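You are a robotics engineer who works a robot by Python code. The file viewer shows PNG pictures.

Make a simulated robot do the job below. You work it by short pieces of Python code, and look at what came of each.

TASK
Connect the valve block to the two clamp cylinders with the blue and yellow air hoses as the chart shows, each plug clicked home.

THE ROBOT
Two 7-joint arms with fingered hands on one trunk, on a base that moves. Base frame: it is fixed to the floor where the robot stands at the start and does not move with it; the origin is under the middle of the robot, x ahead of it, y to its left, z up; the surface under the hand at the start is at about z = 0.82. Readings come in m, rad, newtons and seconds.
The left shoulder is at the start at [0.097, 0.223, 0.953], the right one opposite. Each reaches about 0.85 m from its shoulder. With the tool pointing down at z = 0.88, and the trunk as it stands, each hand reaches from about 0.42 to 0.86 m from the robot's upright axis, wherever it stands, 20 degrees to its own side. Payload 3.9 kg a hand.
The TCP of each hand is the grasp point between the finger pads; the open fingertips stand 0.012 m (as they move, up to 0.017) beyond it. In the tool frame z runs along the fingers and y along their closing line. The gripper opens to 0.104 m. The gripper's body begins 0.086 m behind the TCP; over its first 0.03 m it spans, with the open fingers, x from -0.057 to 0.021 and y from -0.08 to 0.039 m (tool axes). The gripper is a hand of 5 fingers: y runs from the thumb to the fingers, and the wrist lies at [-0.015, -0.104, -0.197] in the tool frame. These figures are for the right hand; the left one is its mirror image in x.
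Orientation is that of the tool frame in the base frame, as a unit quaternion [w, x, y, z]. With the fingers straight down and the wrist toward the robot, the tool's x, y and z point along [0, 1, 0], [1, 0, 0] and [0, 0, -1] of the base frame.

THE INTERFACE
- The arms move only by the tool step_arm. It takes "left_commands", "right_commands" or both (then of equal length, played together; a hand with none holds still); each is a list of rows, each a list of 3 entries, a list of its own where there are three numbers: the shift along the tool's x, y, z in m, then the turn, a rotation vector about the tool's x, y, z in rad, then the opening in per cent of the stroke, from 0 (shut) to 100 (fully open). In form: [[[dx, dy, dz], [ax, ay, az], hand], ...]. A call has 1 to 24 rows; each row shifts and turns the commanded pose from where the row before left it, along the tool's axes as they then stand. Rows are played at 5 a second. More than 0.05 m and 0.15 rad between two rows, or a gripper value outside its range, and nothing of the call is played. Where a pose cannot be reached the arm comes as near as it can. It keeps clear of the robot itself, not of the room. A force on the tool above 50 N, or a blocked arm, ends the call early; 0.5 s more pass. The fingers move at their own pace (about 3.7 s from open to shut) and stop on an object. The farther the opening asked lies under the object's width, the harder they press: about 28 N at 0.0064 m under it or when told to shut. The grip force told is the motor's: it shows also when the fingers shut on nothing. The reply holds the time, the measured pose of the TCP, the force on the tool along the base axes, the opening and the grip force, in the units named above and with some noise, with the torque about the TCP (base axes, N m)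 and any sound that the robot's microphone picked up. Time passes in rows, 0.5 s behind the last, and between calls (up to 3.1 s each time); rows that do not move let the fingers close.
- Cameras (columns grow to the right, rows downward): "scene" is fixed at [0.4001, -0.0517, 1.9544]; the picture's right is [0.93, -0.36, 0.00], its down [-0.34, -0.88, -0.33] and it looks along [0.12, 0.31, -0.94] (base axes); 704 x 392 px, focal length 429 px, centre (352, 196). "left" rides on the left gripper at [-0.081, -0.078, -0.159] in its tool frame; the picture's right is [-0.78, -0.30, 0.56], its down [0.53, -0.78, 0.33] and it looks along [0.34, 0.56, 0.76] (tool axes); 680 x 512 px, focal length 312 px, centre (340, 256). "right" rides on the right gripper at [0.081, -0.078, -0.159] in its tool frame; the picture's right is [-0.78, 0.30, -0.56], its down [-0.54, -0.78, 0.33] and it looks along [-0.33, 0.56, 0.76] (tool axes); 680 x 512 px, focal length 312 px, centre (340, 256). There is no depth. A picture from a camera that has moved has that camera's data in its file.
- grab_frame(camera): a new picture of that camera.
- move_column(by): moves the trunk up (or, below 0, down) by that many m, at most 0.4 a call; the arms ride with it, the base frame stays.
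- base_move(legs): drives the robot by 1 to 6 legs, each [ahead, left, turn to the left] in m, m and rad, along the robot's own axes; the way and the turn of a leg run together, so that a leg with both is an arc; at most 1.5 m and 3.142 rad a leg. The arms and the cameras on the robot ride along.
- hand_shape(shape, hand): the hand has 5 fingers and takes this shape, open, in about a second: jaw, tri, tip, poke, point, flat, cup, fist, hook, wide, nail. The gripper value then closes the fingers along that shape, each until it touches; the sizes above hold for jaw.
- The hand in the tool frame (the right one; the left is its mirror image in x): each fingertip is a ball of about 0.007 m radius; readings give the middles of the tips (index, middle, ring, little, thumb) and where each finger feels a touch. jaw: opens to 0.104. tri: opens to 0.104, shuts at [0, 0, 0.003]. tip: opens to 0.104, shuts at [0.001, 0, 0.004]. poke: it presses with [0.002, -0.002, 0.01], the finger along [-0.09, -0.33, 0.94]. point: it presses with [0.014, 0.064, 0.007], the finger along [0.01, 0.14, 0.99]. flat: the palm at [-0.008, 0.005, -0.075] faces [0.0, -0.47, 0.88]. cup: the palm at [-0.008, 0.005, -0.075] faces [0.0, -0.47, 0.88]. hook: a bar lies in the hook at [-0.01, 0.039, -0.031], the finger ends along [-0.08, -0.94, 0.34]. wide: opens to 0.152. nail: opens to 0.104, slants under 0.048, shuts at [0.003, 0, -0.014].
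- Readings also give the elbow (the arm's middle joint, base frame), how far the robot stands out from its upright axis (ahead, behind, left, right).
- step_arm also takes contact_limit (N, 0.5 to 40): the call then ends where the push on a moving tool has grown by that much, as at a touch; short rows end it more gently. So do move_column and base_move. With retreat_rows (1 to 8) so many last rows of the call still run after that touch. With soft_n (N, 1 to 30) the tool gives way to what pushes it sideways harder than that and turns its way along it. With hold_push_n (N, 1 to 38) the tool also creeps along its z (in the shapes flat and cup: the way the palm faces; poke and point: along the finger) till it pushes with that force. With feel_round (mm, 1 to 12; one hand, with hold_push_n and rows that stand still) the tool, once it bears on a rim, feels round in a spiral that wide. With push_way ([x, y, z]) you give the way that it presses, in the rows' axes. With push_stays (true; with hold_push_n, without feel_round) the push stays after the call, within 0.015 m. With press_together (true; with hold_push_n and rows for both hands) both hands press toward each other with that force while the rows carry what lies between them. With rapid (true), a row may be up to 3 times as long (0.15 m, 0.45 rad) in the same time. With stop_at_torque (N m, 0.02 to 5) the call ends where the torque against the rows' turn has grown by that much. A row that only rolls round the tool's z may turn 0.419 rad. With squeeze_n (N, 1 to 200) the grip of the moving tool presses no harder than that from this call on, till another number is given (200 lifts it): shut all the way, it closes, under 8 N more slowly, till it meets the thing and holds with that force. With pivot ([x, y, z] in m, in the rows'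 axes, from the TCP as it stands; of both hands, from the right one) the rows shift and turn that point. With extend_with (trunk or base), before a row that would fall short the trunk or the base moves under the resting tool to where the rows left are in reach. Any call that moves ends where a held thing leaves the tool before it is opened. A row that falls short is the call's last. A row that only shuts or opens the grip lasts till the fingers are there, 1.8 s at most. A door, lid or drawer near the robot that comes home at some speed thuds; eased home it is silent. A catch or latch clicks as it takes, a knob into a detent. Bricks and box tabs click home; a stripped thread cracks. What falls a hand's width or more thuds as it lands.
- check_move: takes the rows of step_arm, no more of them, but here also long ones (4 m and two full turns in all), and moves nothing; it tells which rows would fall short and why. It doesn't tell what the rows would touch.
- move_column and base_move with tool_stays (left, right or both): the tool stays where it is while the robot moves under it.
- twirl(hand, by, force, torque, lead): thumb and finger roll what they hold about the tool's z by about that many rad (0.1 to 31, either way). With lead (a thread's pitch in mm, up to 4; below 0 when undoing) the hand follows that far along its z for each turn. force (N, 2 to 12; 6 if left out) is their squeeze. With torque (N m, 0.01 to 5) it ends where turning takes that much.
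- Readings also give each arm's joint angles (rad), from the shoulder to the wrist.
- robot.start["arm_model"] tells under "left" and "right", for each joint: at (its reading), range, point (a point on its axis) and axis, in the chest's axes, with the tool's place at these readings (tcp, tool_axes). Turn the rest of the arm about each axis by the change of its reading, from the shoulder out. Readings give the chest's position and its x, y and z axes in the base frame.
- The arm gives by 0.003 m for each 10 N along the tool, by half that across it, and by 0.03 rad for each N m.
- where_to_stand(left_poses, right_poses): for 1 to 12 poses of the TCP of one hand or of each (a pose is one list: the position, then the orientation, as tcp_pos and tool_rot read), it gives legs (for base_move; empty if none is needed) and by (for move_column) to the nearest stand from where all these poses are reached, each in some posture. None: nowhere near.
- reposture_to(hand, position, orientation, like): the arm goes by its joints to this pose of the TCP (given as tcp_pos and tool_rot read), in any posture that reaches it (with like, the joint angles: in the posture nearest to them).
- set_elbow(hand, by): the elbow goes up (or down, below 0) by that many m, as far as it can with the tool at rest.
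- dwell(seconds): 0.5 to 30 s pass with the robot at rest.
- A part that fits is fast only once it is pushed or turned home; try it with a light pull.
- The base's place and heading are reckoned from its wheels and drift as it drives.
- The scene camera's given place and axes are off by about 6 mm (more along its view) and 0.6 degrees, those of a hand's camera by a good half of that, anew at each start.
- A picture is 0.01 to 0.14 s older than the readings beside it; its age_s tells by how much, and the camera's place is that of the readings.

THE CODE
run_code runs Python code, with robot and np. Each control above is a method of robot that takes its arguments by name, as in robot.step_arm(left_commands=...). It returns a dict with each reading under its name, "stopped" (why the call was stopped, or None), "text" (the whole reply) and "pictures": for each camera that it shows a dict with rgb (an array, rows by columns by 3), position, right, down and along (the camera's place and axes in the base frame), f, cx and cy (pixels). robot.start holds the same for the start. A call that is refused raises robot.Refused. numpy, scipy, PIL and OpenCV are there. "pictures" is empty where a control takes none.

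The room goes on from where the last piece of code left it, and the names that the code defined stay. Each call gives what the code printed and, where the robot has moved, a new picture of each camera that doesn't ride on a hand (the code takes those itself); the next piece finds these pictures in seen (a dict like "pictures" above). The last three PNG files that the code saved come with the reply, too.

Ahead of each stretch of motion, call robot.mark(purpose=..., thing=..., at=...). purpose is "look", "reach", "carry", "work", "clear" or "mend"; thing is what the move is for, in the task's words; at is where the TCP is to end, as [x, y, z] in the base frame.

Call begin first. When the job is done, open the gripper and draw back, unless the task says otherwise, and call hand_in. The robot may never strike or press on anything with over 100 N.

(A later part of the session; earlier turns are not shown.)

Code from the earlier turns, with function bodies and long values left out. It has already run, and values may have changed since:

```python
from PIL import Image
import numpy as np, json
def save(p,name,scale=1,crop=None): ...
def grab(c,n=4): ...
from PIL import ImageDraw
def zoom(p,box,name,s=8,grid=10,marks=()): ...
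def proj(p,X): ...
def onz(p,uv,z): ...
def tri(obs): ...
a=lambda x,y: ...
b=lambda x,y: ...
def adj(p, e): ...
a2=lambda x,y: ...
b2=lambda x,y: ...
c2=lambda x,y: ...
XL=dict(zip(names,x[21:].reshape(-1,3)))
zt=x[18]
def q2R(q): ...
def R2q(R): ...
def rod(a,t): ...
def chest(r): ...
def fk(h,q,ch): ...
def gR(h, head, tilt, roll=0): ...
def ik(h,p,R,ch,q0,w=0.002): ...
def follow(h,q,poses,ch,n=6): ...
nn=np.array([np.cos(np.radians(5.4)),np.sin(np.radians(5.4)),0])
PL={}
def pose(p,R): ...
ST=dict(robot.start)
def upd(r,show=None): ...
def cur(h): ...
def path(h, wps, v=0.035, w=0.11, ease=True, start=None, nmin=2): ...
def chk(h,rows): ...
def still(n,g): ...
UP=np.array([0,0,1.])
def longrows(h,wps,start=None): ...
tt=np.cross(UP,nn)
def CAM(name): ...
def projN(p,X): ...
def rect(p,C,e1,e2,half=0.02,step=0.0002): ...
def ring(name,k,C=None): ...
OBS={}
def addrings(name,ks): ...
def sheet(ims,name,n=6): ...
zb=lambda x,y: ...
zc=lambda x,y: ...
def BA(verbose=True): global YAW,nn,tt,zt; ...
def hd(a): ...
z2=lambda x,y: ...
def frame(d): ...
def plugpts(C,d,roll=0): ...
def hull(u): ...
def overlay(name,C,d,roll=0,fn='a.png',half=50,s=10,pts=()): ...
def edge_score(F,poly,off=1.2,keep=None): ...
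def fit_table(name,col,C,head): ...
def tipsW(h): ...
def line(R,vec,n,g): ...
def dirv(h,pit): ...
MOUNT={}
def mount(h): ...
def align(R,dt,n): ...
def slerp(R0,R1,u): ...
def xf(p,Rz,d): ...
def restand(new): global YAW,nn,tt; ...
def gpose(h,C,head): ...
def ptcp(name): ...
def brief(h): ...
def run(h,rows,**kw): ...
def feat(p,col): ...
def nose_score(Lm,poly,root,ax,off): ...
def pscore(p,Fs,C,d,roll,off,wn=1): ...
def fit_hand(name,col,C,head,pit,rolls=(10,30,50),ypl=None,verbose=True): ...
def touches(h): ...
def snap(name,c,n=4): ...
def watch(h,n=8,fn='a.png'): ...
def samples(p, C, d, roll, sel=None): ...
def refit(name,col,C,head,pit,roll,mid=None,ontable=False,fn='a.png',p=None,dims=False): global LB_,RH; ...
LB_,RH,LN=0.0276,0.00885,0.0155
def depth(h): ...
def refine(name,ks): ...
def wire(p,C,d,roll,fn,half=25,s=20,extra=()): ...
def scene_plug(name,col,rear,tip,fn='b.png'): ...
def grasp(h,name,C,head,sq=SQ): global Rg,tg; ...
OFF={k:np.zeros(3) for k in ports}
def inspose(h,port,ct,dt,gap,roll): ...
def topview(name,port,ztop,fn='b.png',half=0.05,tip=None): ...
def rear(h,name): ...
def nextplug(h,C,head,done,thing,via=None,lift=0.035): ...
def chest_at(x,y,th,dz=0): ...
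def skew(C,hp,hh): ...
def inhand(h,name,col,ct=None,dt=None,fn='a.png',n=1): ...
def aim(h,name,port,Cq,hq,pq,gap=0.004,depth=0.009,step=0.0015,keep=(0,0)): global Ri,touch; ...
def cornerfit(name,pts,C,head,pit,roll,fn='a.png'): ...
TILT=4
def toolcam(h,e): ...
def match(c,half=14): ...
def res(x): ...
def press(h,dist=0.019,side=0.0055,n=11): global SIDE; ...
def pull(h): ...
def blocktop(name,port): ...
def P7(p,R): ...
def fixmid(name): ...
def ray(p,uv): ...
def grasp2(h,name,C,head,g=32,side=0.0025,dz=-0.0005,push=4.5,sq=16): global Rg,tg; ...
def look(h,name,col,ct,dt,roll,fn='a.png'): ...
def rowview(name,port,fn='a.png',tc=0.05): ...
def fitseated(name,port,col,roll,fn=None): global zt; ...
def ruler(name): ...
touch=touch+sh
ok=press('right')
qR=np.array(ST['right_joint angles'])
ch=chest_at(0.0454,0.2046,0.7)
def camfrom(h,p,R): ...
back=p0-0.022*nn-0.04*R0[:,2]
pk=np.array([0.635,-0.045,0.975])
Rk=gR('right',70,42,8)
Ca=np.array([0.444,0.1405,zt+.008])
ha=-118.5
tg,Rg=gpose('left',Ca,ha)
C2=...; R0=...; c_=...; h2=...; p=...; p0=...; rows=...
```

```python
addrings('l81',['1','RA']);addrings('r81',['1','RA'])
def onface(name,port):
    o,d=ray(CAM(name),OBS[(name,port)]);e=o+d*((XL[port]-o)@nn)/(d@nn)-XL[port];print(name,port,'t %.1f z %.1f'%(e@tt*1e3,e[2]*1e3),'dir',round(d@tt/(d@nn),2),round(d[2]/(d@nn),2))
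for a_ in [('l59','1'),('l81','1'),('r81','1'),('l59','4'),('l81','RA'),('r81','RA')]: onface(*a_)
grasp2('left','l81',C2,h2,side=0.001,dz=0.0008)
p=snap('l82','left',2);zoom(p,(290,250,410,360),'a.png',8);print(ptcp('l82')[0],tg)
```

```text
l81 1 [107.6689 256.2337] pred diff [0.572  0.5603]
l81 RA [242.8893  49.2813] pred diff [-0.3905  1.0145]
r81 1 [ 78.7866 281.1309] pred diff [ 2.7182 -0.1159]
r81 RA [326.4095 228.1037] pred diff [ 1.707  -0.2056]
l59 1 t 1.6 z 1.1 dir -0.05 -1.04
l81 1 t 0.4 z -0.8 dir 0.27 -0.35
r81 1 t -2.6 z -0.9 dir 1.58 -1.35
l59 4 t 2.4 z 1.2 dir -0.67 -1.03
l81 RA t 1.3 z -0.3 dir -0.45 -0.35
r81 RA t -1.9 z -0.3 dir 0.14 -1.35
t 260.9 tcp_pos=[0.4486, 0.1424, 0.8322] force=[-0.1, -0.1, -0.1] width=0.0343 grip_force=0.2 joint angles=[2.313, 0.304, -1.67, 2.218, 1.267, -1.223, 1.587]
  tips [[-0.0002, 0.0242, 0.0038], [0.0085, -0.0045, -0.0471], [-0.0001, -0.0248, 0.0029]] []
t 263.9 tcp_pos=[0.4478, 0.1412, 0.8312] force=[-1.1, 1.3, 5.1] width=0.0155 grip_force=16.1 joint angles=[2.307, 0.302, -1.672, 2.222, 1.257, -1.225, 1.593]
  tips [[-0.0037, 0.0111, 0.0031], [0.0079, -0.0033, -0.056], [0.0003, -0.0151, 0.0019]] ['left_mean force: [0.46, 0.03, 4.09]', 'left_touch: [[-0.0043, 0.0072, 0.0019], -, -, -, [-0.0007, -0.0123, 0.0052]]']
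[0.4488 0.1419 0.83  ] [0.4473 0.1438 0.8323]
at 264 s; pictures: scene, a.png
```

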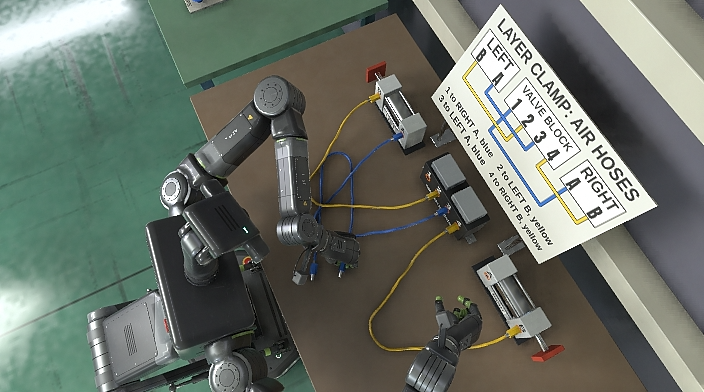

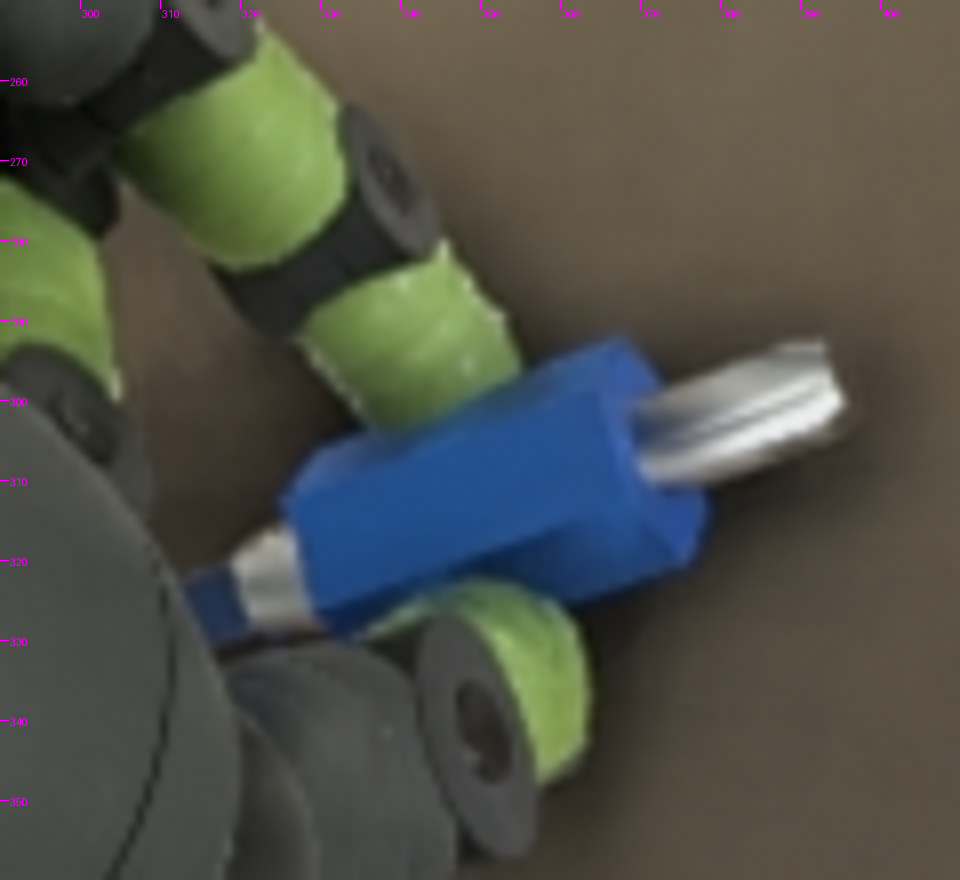

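```python
OFF['1']=0.0008*tt+0.0007*UP
ct=np.array([-0.005,-0.0015,0.0033]);dt=np.array([-.9986,0,.052])
pp,Rp=inspose('left','1',ct,dt,0.018,-26);t,R=ptcp('l82')
robot.mark(purpose='carry',thing='blue hose plug to valve port 1',at=(pp+0.018*nn).tolist())
wps=[(t+0.022*UP+[0.003,-0.004,0],gR('left',-110,TILT,0),0),((0.505,0.125,0.888),gR('left',-68,TILT,-3),0),((0.59,0.165,0.917),gR('left',-25,TILT,-10),0),((0.652,0.243,0.912),gR('left',2,TILT,-21),0),(pp+0.002*UP,Rp,0)]
rows=path('left',wps,v=0.02,w=0.10,start=(t,R));print(len(rows))
c_=chk('left',longrows('left',wps+[(pp+0.045*nn,Rp,0)],start=(t,R)));print(c_[:500])
if c_.startswith('every'):
    run('left',rows[:19],squeeze_n=12);rest=rows[19:]
    p=snap('l83','left',1);zoom(p,(290,250,410,360),'a.png',8);save(p,'b.png',1.4)
```

```text
28
every row is in reach
left fingertips at the last pose, as now bent (base frame): [[0.734, 0.281, 0.873], [0.718, 0.293, 0.932], [0.701, 0.29, 0.939], [0.69, 0.291, 0.943], [0.732, 0.258, 0.885]]
t 268.2 tcp_pos=[0.6004, 0.1737, 0.9161] force=[-1.4, -0.3, 0.1] width=0.014 grip_force=11.8 joint angles=[2.436, -0.021, -1.789, 1.246, 1.824, -1.84, 2.412]
  tips [[-0.0019, 0.0104, 0.0031], [0.0078, -0.002, -0.0577], [-0.0004, -0.0148, 0.003]] ['left_touch: [[-0.0014, 0.0074, 0.002], -, -, -, [-0.0002, -0.0096, 0.0039]]']
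at 268 s; pictures: scene, a.png, b.png
```

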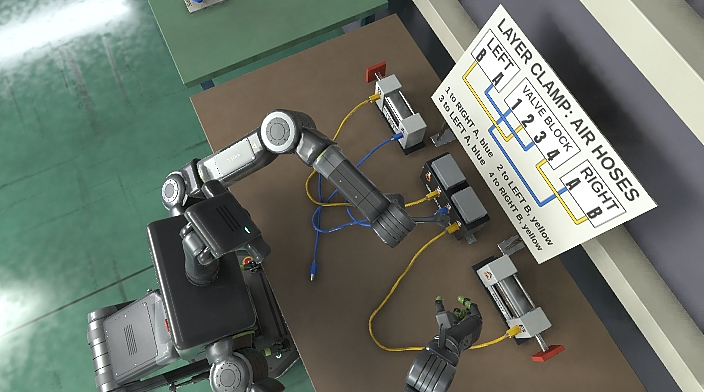

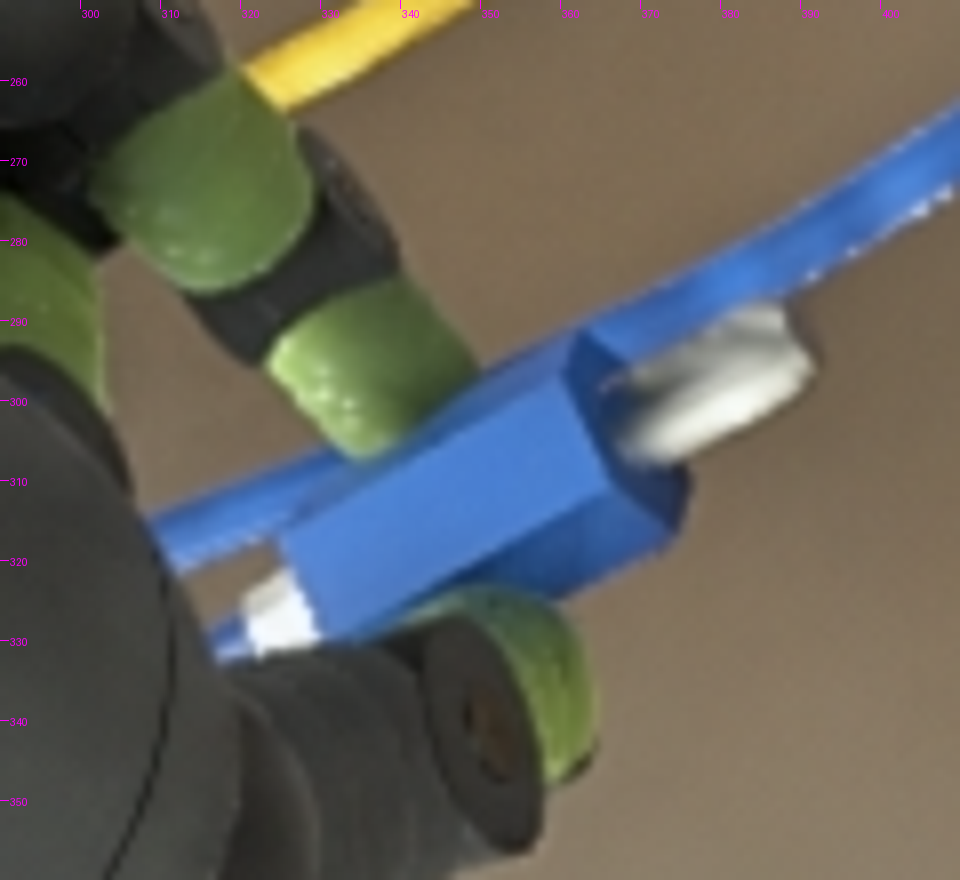

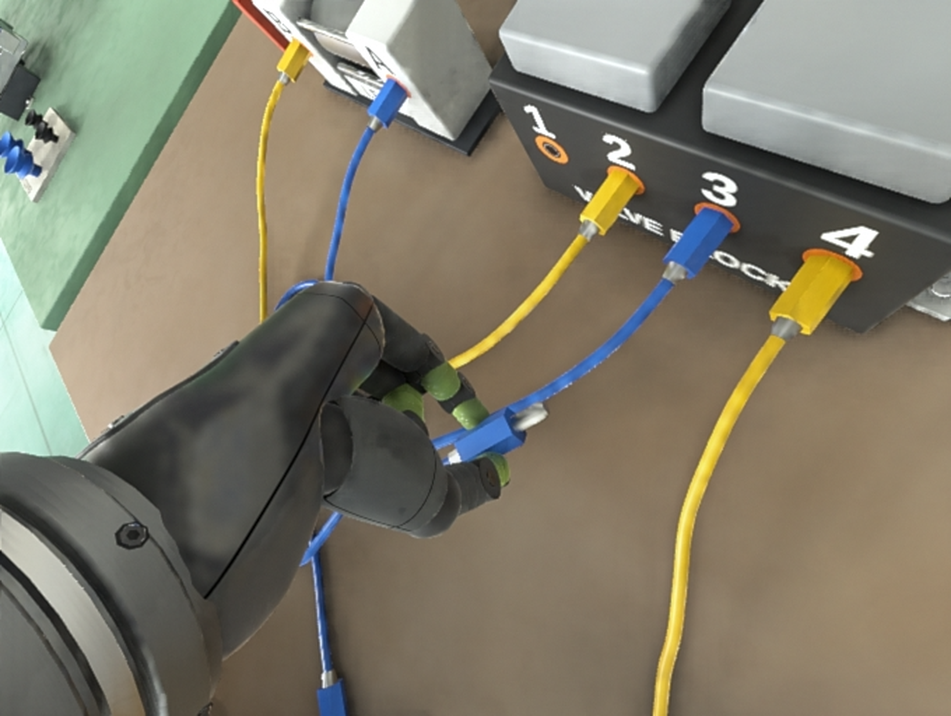

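```python
addrings('l83',['1']);onface('l83','1')
p=snap('s83','scene',3);zoom(p,(290,140,460,290),'c.png',6)
run('left',rest)
Cq,hq,pq,rq,ct,dt=look('left','l84','blue',ct,np.array([-.99,0,-.1]),-26+15)
tip=Cq+dirv(hq,pq)*(LN+LB_/2);e=tip-XL['1'];print('tip',e@nn,e@tt,e[2])
im=rowview('l84','1','b.png',tc=-0.05)
```

```text
l83 1 [394.4707 107.2313] pred diff [-1.8299  2.3362]
l83 1 t 3.7 z -4.9 dir 1.56 -2.18
t 270.8 tcp_pos=[0.6871, 0.2687, 0.8833] force=[-0.3, 0.5, 0.3] width=0.0141 grip_force=12.4 joint angles=[2.295, 0.182, -1.827, 1.052, 1.855, -1.747, 2.494]
  tips [[-0.0011, 0.0119, 0.0042], [0.0078, -0.002, -0.0577], [-0.0011, -0.0143, 0.0028]] ['left_touch: [[-0.0014, 0.008, 0.0015], -, -, -, [-0.0016, -0.0096, 0.0043]]']
l84 C [0.6917 0.2682 0.881 ] head,pit,roll [  6.7   0.  -13.6] sd [0.3 1. ] n 83 cost 8.5 tool [-0.0034 -0.0011  0.0032] [-0.9989  0.0218  0.0418] [27.447   8.8827]
l84 C [0.6917 0.2682 0.881 ] head,pit,roll [  6.7  -0.  -13.6] sd [0.3 1. ] n 83 cost 8.3 tool [-0.0034 -0.0011  0.0032] [-0.9988  0.0226  0.0428] [27.4413  8.8856]
tip -0.018132644782099347 0.00434347323348143 0.0019029169057375173
cam 0.0234678098316845 0.00555539027925122 0.18755171554517747
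at 271 s; pictures: scene, c.png, a.png, b.png
```

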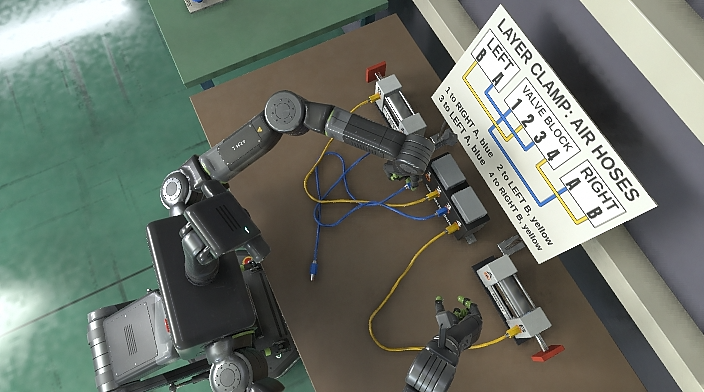

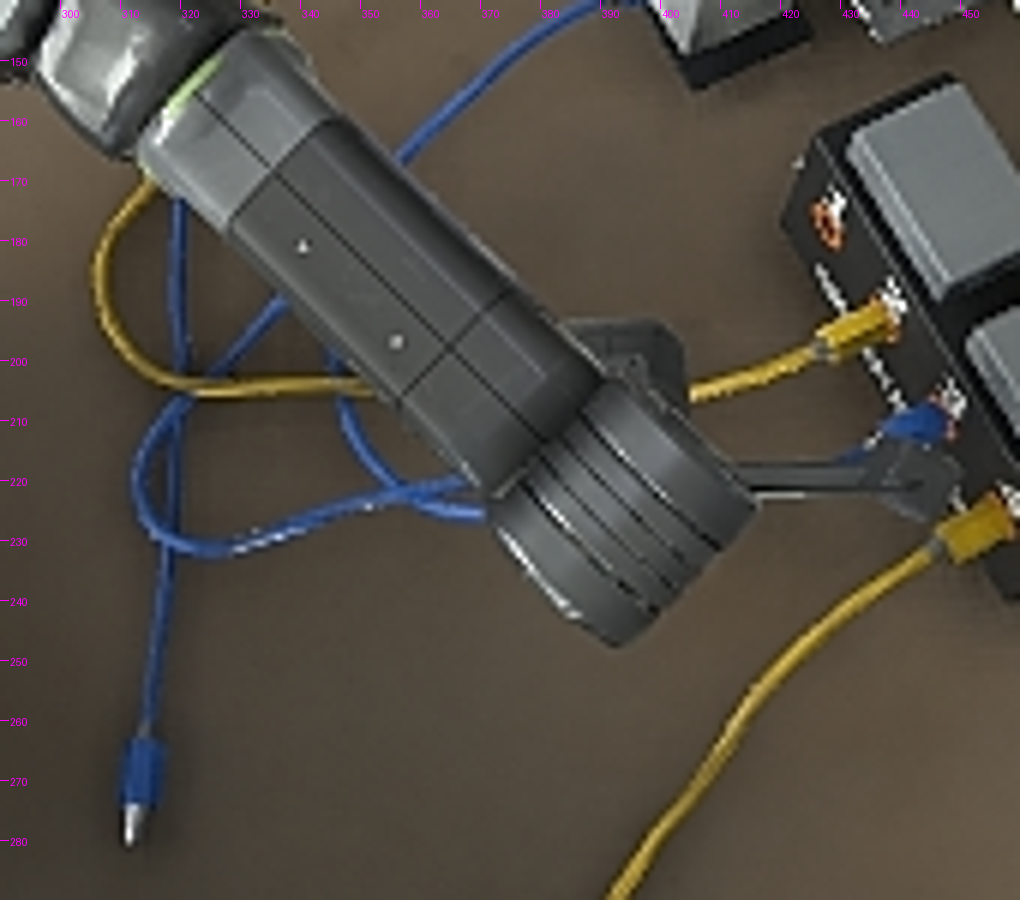

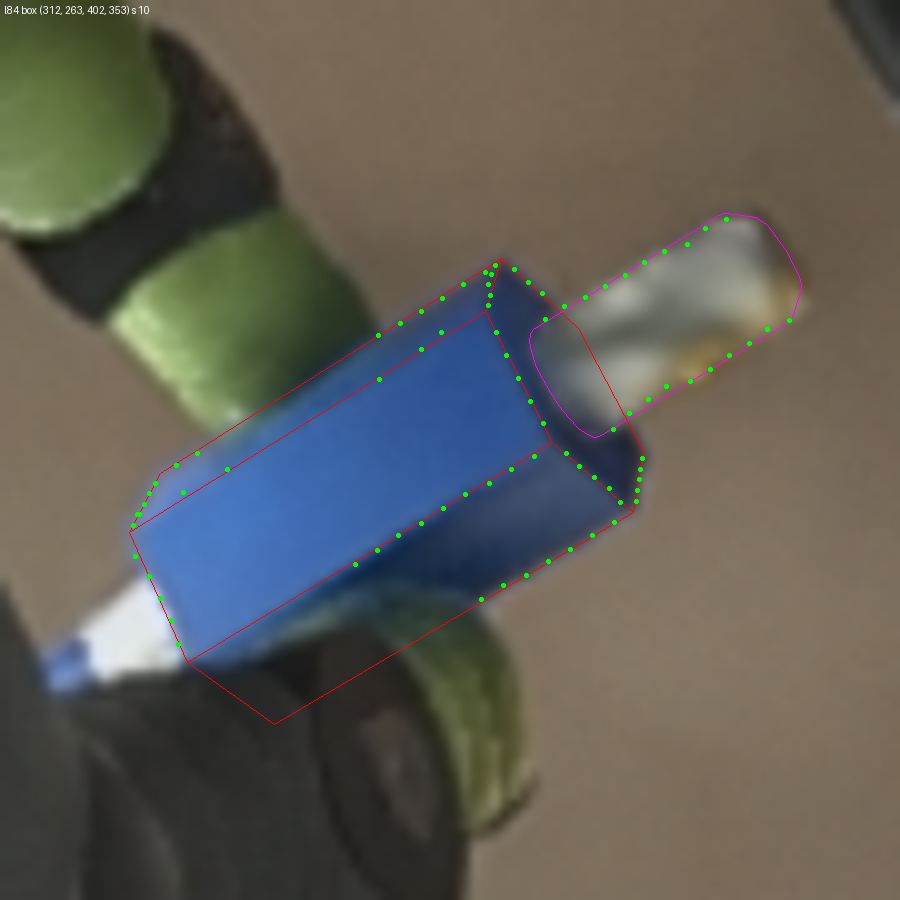

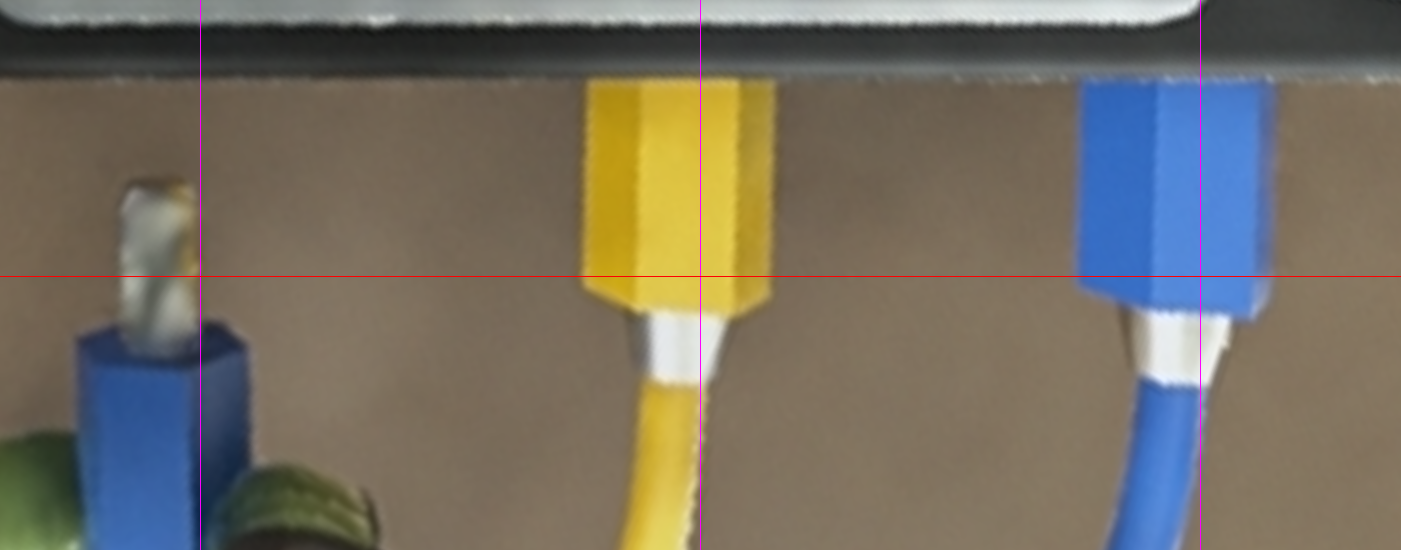

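```python
OFF['1']=0.0015*tt+0.0007*UP
run('left',aim('left','l84','1',Cq,hq,pq,gap=0.006,depth=None))
Cq,hq,pq,rq,ct,dt=look('left','l85','blue',ct,dt,rq)
tip=Cq+dirv(hq,pq)*(LN+LB_/2);e=tip-XL['1'];print('tip',e@nn,e@tt,e[2])
im=rowview('l85','1','b.png',tc=-0.05)
def sideview(name,ref,port,C,d,roll,fn,half=25,s=18):
    c=CAM(name);o,r_=ray(c,OBS[(ref,port)]);P=o+r_*((XL[port]-o)@nn)/(r_@nn);sh=P-(XL[port]+OFF[port]);u=proj(c,P-0.015*nn)
    box=(int(u[0]-half),int(u[1]-half),int(u[0]-half)+2*half,int(u[1]-half)+2*half)
    im=Image.fromarray(np.clip((c['rgb']/255.)**0.7*255,0,255).astype(np.uint8)).crop(box).resize((2*half*s,2*half*s),Image.BICUBIC);dr=ImageDraw.Draw(im)
    T=lambda u:[tuple(v) for v in (np.atleast_2d(u)-box[:2])*s]
    B,N=plugpts(C+sh,d,roll)[:2];dr.polygon(T(hull(projN(c,B))),outline=(255,0,0));dr.polygon(T(hull(projN(c,N))),outline=(255,0,255))
    dr.line(T(projN(c,np.array([P,P-0.06*nn]))),fill=(0,255,0));im.save(fn)
snap('r85','right',6);sideview('r85','r81','1',Cq,dirv(hq,pq),rq,'c.png')
```

```text
port - tip: n 0.0181 t -0.0028 z -0.0012
t 272.2 tcp_pos=[0.6983, 0.2662, 0.8823] force=[-0.7, -0.3, -0.3] width=0.0141 grip_force=11.7 joint angles=[2.278, 0.148, -1.827, 0.974, 1.843, -1.754, 2.431]
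  tips [[-0.0011, 0.0119, 0.0042], [0.0078, -0.002, -0.0577], [-0.0011, -0.0143, 0.0028]] ['left_touch: [[-0.0012, 0.0079, 0.0019], -, -, -, [-0.0013, -0.0104, 0.0036]]']
l85 C [0.7021 0.2641 0.8786] head,pit,roll [  5.3  -1.2 -13.8] sd [0.3 1. ] n 83 cost 8.1 tool [-0.0035 -0.0013  0.0029] [-0.9979  0.0247  0.0592] [27.3399  8.8788]
l85 C [0.7021 0.2641 0.8786] head,pit,roll [  5.3  -1.2 -13.7] sd [0.3 1. ] n 83 cost 8.3 tool [-0.0035 -0.0013  0.0029] [-0.998   0.0241  0.0585] [27.3495  8.8747]
tip -0.008183699098321217 -0.001460536653741798 -0.0010561986650662325
cam 0.03428610079999319 -0.0010230344534450568 0.18454055678682446
at 272 s; pictures: scene, a.png, b.png, c.png
```

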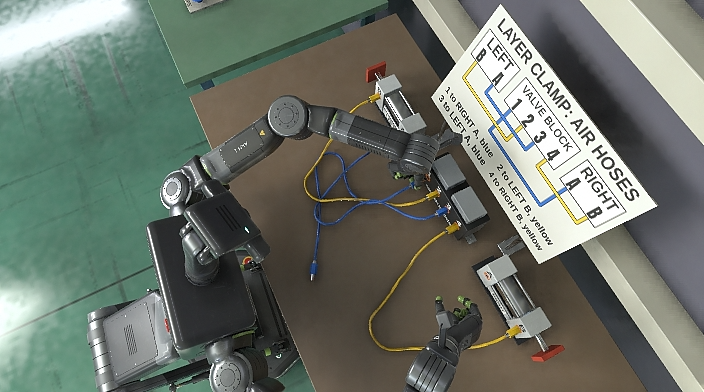

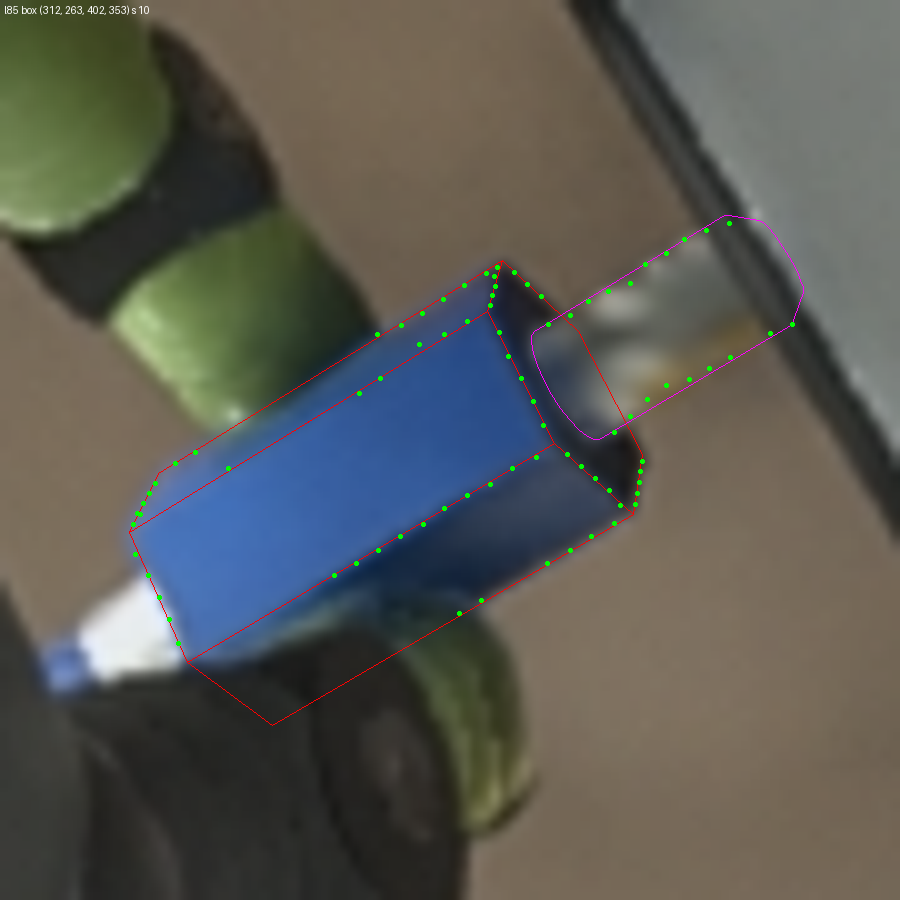

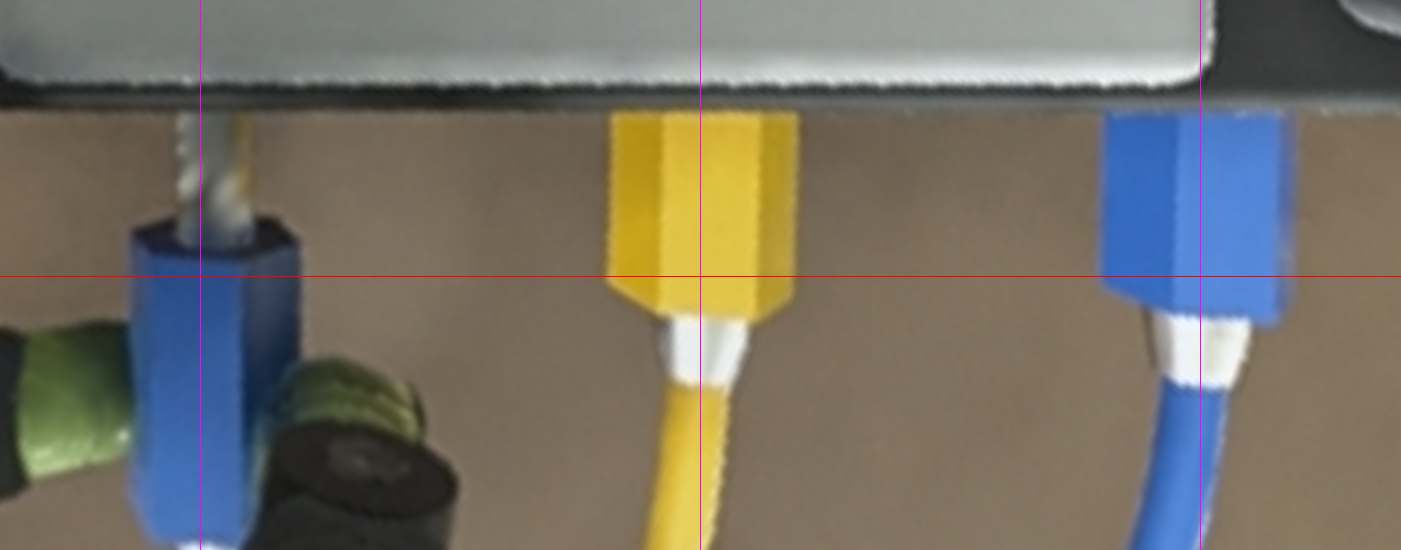

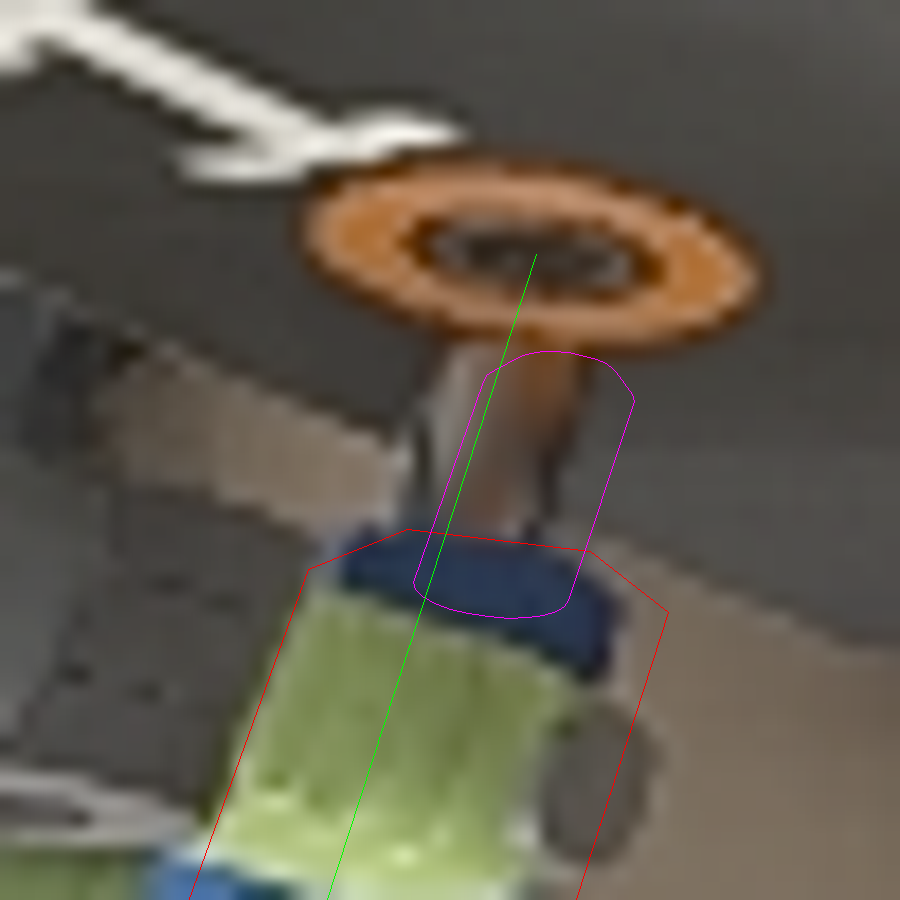

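```python
OFF['1']=-0.0007*tt-0.0005*UP-0.0015*nn
rows=aim('left','l85','1',Cq,hq,pq,gap=0.004,depth=0.012,keep=(0,-1.0))
robot.mark(purpose='work',thing='blue hose plug into valve port 1',at=(touch+0.0155*nn).tolist())
run('left',rows,contact_limit=8);depth('left')
snap('l86','left',1);im=rowview('l86','1','a.png',tc=-0.05)
if (ptcp('l86')[0]-touch)@nn>0.0075:
    ok=press('left');print(ok)
    snap('l87','left',1);im=rowview('l87','1','b.png',tc=-0.05)
    if ok:
        robot.mark(purpose='work',thing='light pull on the plug in valve port 1',at=(cur('left')[0]-0.012*nn).tolist())
        print(pull('left'));snap('l88','left',1);im=rowview('l88','1','c.png',tc=-0.05)
```

```text
port - tip: n 0.0067 t 0.0008 z 0.0006
t 275.4 tcp_pos=[0.717, 0.2678, 0.8804] force=[-3.6, 0.2, 0.5] width=0.0153 grip_force=12.3 joint angles=[2.253, 0.101, -1.829, 0.848, 1.82, -1.759, 2.356]
  tips [[-0.0013, 0.0131, 0.0028], [0.0078, -0.002, -0.0577], [0.0014, -0.0141, 0.0018]] ['left_touch: [[-0.001, 0.0082, 0.0008], -, -, -, [0.0008, -0.0087, 0.0042]]']
depth 0.0121 side -0.0008 up -0.0006 | F n -3.6 t 0.5 z 0.5 [0.02, 0.01, 0.01]
cam 0.051077268056123414 -0.0007826649724650605 0.184948609197355
t 278.2 tcp_pos=[0.7298, 0.2659, 0.883] force=[-22.7, 3.5, -1.2] width=0.0103 grip_force=28.0 joint angles=[2.22, 0.007, -1.831, 0.641, 1.805, -1.792, 2.248]
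  tips [[0.0001, 0.0142, 0.0037], [0.0077, -0.0036, -0.0581], [0.0063, -0.0085, -0.0007]] ['left_touch: [[0.0005, 0.0102, 0.0032], -, -, -, [0.0063, -0.0054, 0.002]]', 'heard: snap']
depth 0.0247 side -0.0039 up 0.0020 | F n -22.3 t 5.6 z -1.2 [-0.05, 0.16, 0.21]
True
cam 0.06740449683346421 -0.005828744531947632 0.18481587784767306
t 279.9 tcp_pos=[0.7226, 0.2673, 0.8813] force=[0.8, -0.2, -0.8] width=0.0122 grip_force=18.1 joint angles=[2.241, 0.084, -1.815, 0.803, 1.801, -1.765, 2.335]
  tips [[-0.0067, 0.0121, 0.0041], [0.0077, -0.0036, -0.0581], [0.0029, -0.0124, 0.0028]] ['left_mean force: [2.72, -0.35, 0.14]', 'left_touch: [[-0.0057, 0.0084, 0.0029], -, -, -, [0.0017, -0.0068, 0.0022]]']
depth 0.0176 side -0.0019 up 0.0003 | F n 0.8 t -0.3 z -0.8 [-0.04, 0.07, 0.13]
t 280.8 tcp_pos=[0.7213, 0.2689, 0.8806] force=[7.2, -1.3, -1.0] width=0.0125 grip_force=17.8 joint angles=[2.244, 0.093, -1.813, 0.824, 1.801, -1.765, 2.351]
  tips [[-0.0067, 0.0121, 0.0041], [0.0077, -0.0036, -0.0581], [0.0008, -0.0118, 0.0023]] ['left_mean force: [7.46, -0.39, -0.92]', 'left_touch: [[-0.0062, 0.008, 0.0032], -, -, -, [0.0001, -0.0071, 0.0026]]']
depth 0.0165 side -0.0001 up -0.0004 | F n 7.0 t -2.0 z -1.0 [-0.02, 0.05, 0.11]
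True
cam 0.05635110623129511 -0.0012688836690229546 0.1857582556016596
at 281 s; pictures: scene, a.png, b.png, c.png
```

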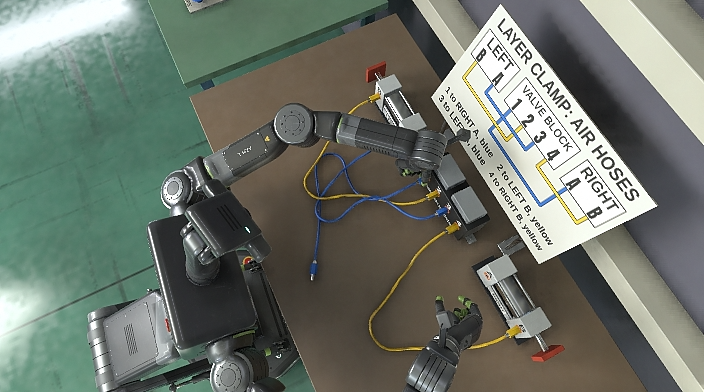

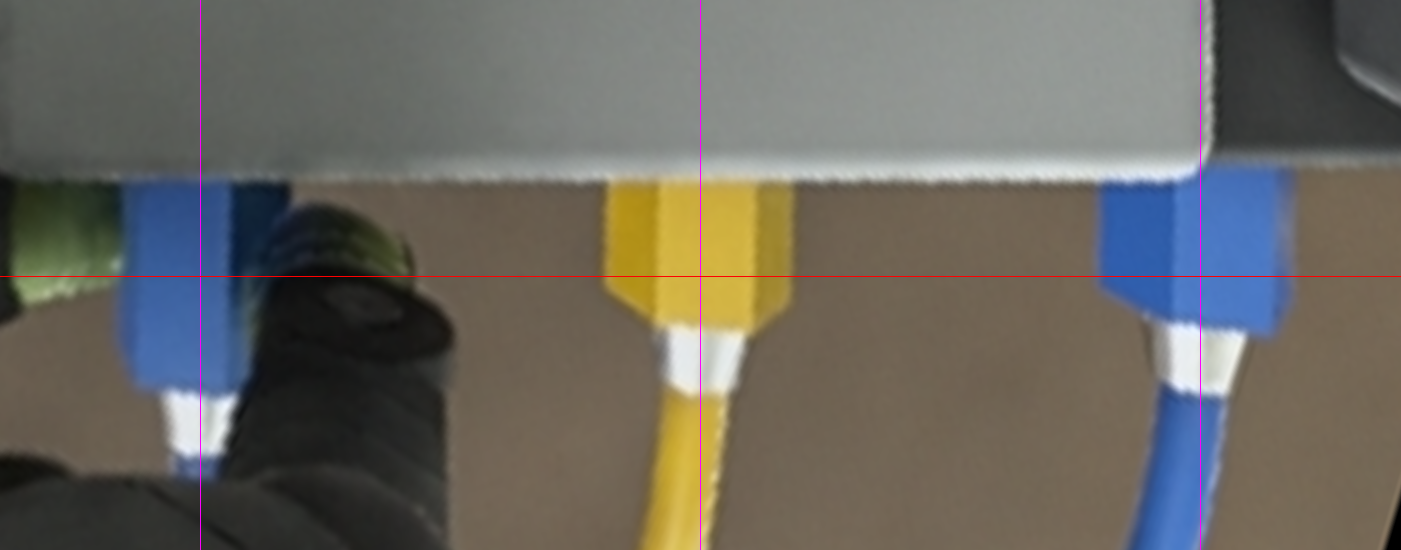

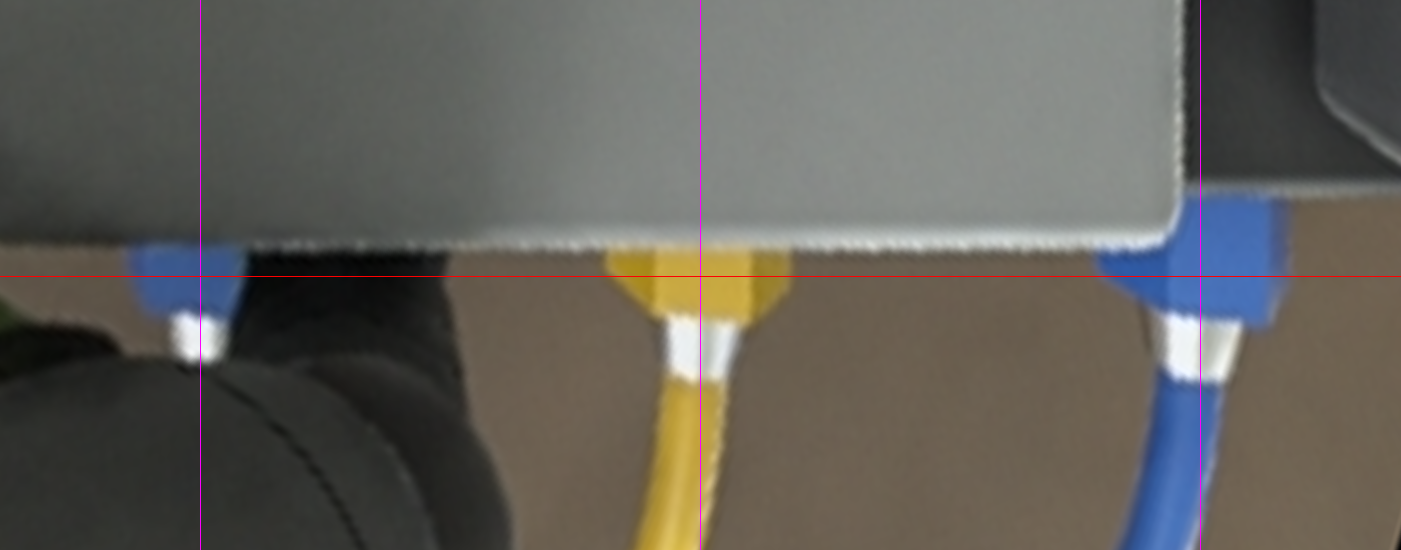

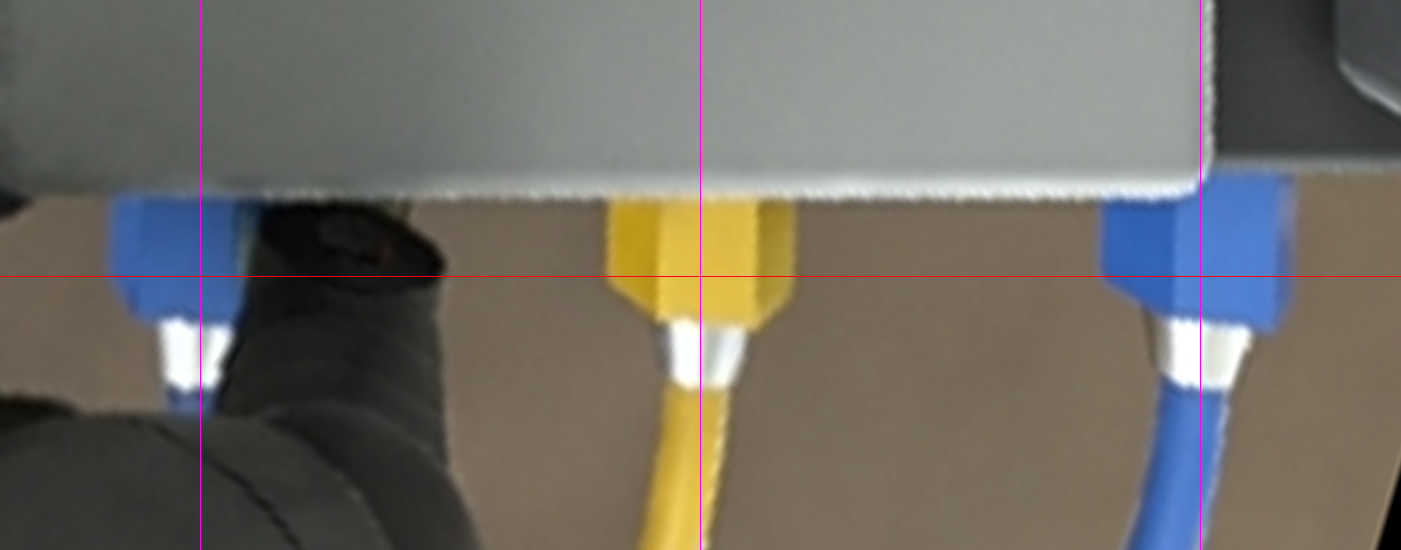

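```python
p=snap('s89','scene',6);zoom(p,(285,130,465,295),'c.png',6)
Cb,hb=scene_plug('s89','blue',(314.5,260),(311.3,281),'b.png');print(PL['B2b'])
Cb1,hb1,_,_=refit('l81','blue',*fit_table('l81','blue',Cb,hb),0,0,ontable=1)
tg,Rg=gpose('left',Cb1,hb1);p0,R0=cur('left');back=p0-0.022*nn-0.04*R0[:,2];pre=tg+0.024*UP
wps=[(back,R0,32),(0.3*back+0.7*pre+0.045*UP,slerp(R0,Rg,0.78),32),(pre,Rg,32)]
print(chk('left',longrows('left',wps+[(tg-0.002*UP,Rg,32)])))
rows=path('left',wps,v=0.035,w=0.125);print(len(rows))
if len(rows)<=24:print(chk('left',rows))
```

```text
plug [0.3691 0.1585 0.8285] -118.71207156219268 by hand [0.3678 0.1587 0.8285] -118.19250915534506 to face 0.3788939570477978
(array([0.37  , 0.1576, 0.8285]), np.float64(-116.26278640193608))
l81 C [0.3694 0.1581 0.8286] head,pit,roll [-116.7    0.2    0.5] sd [0.2 0.3] n 81 cost 13.0 tool [-0.0256 -0.0738  0.0281] [-0.9975  0.0321  0.0636] 
every row is in reach
left fingertips at the last pose, as now bent (base frame): [[0.377, 0.152, 0.827], [0.372, 0.175, 0.888], [0.379, 0.191, 0.894], [0.383, 0.203, 0.898], [0.359, 0.169, 0.829]]
27
at 281 s; pictures: scene, c.png, b.png, a.png
```

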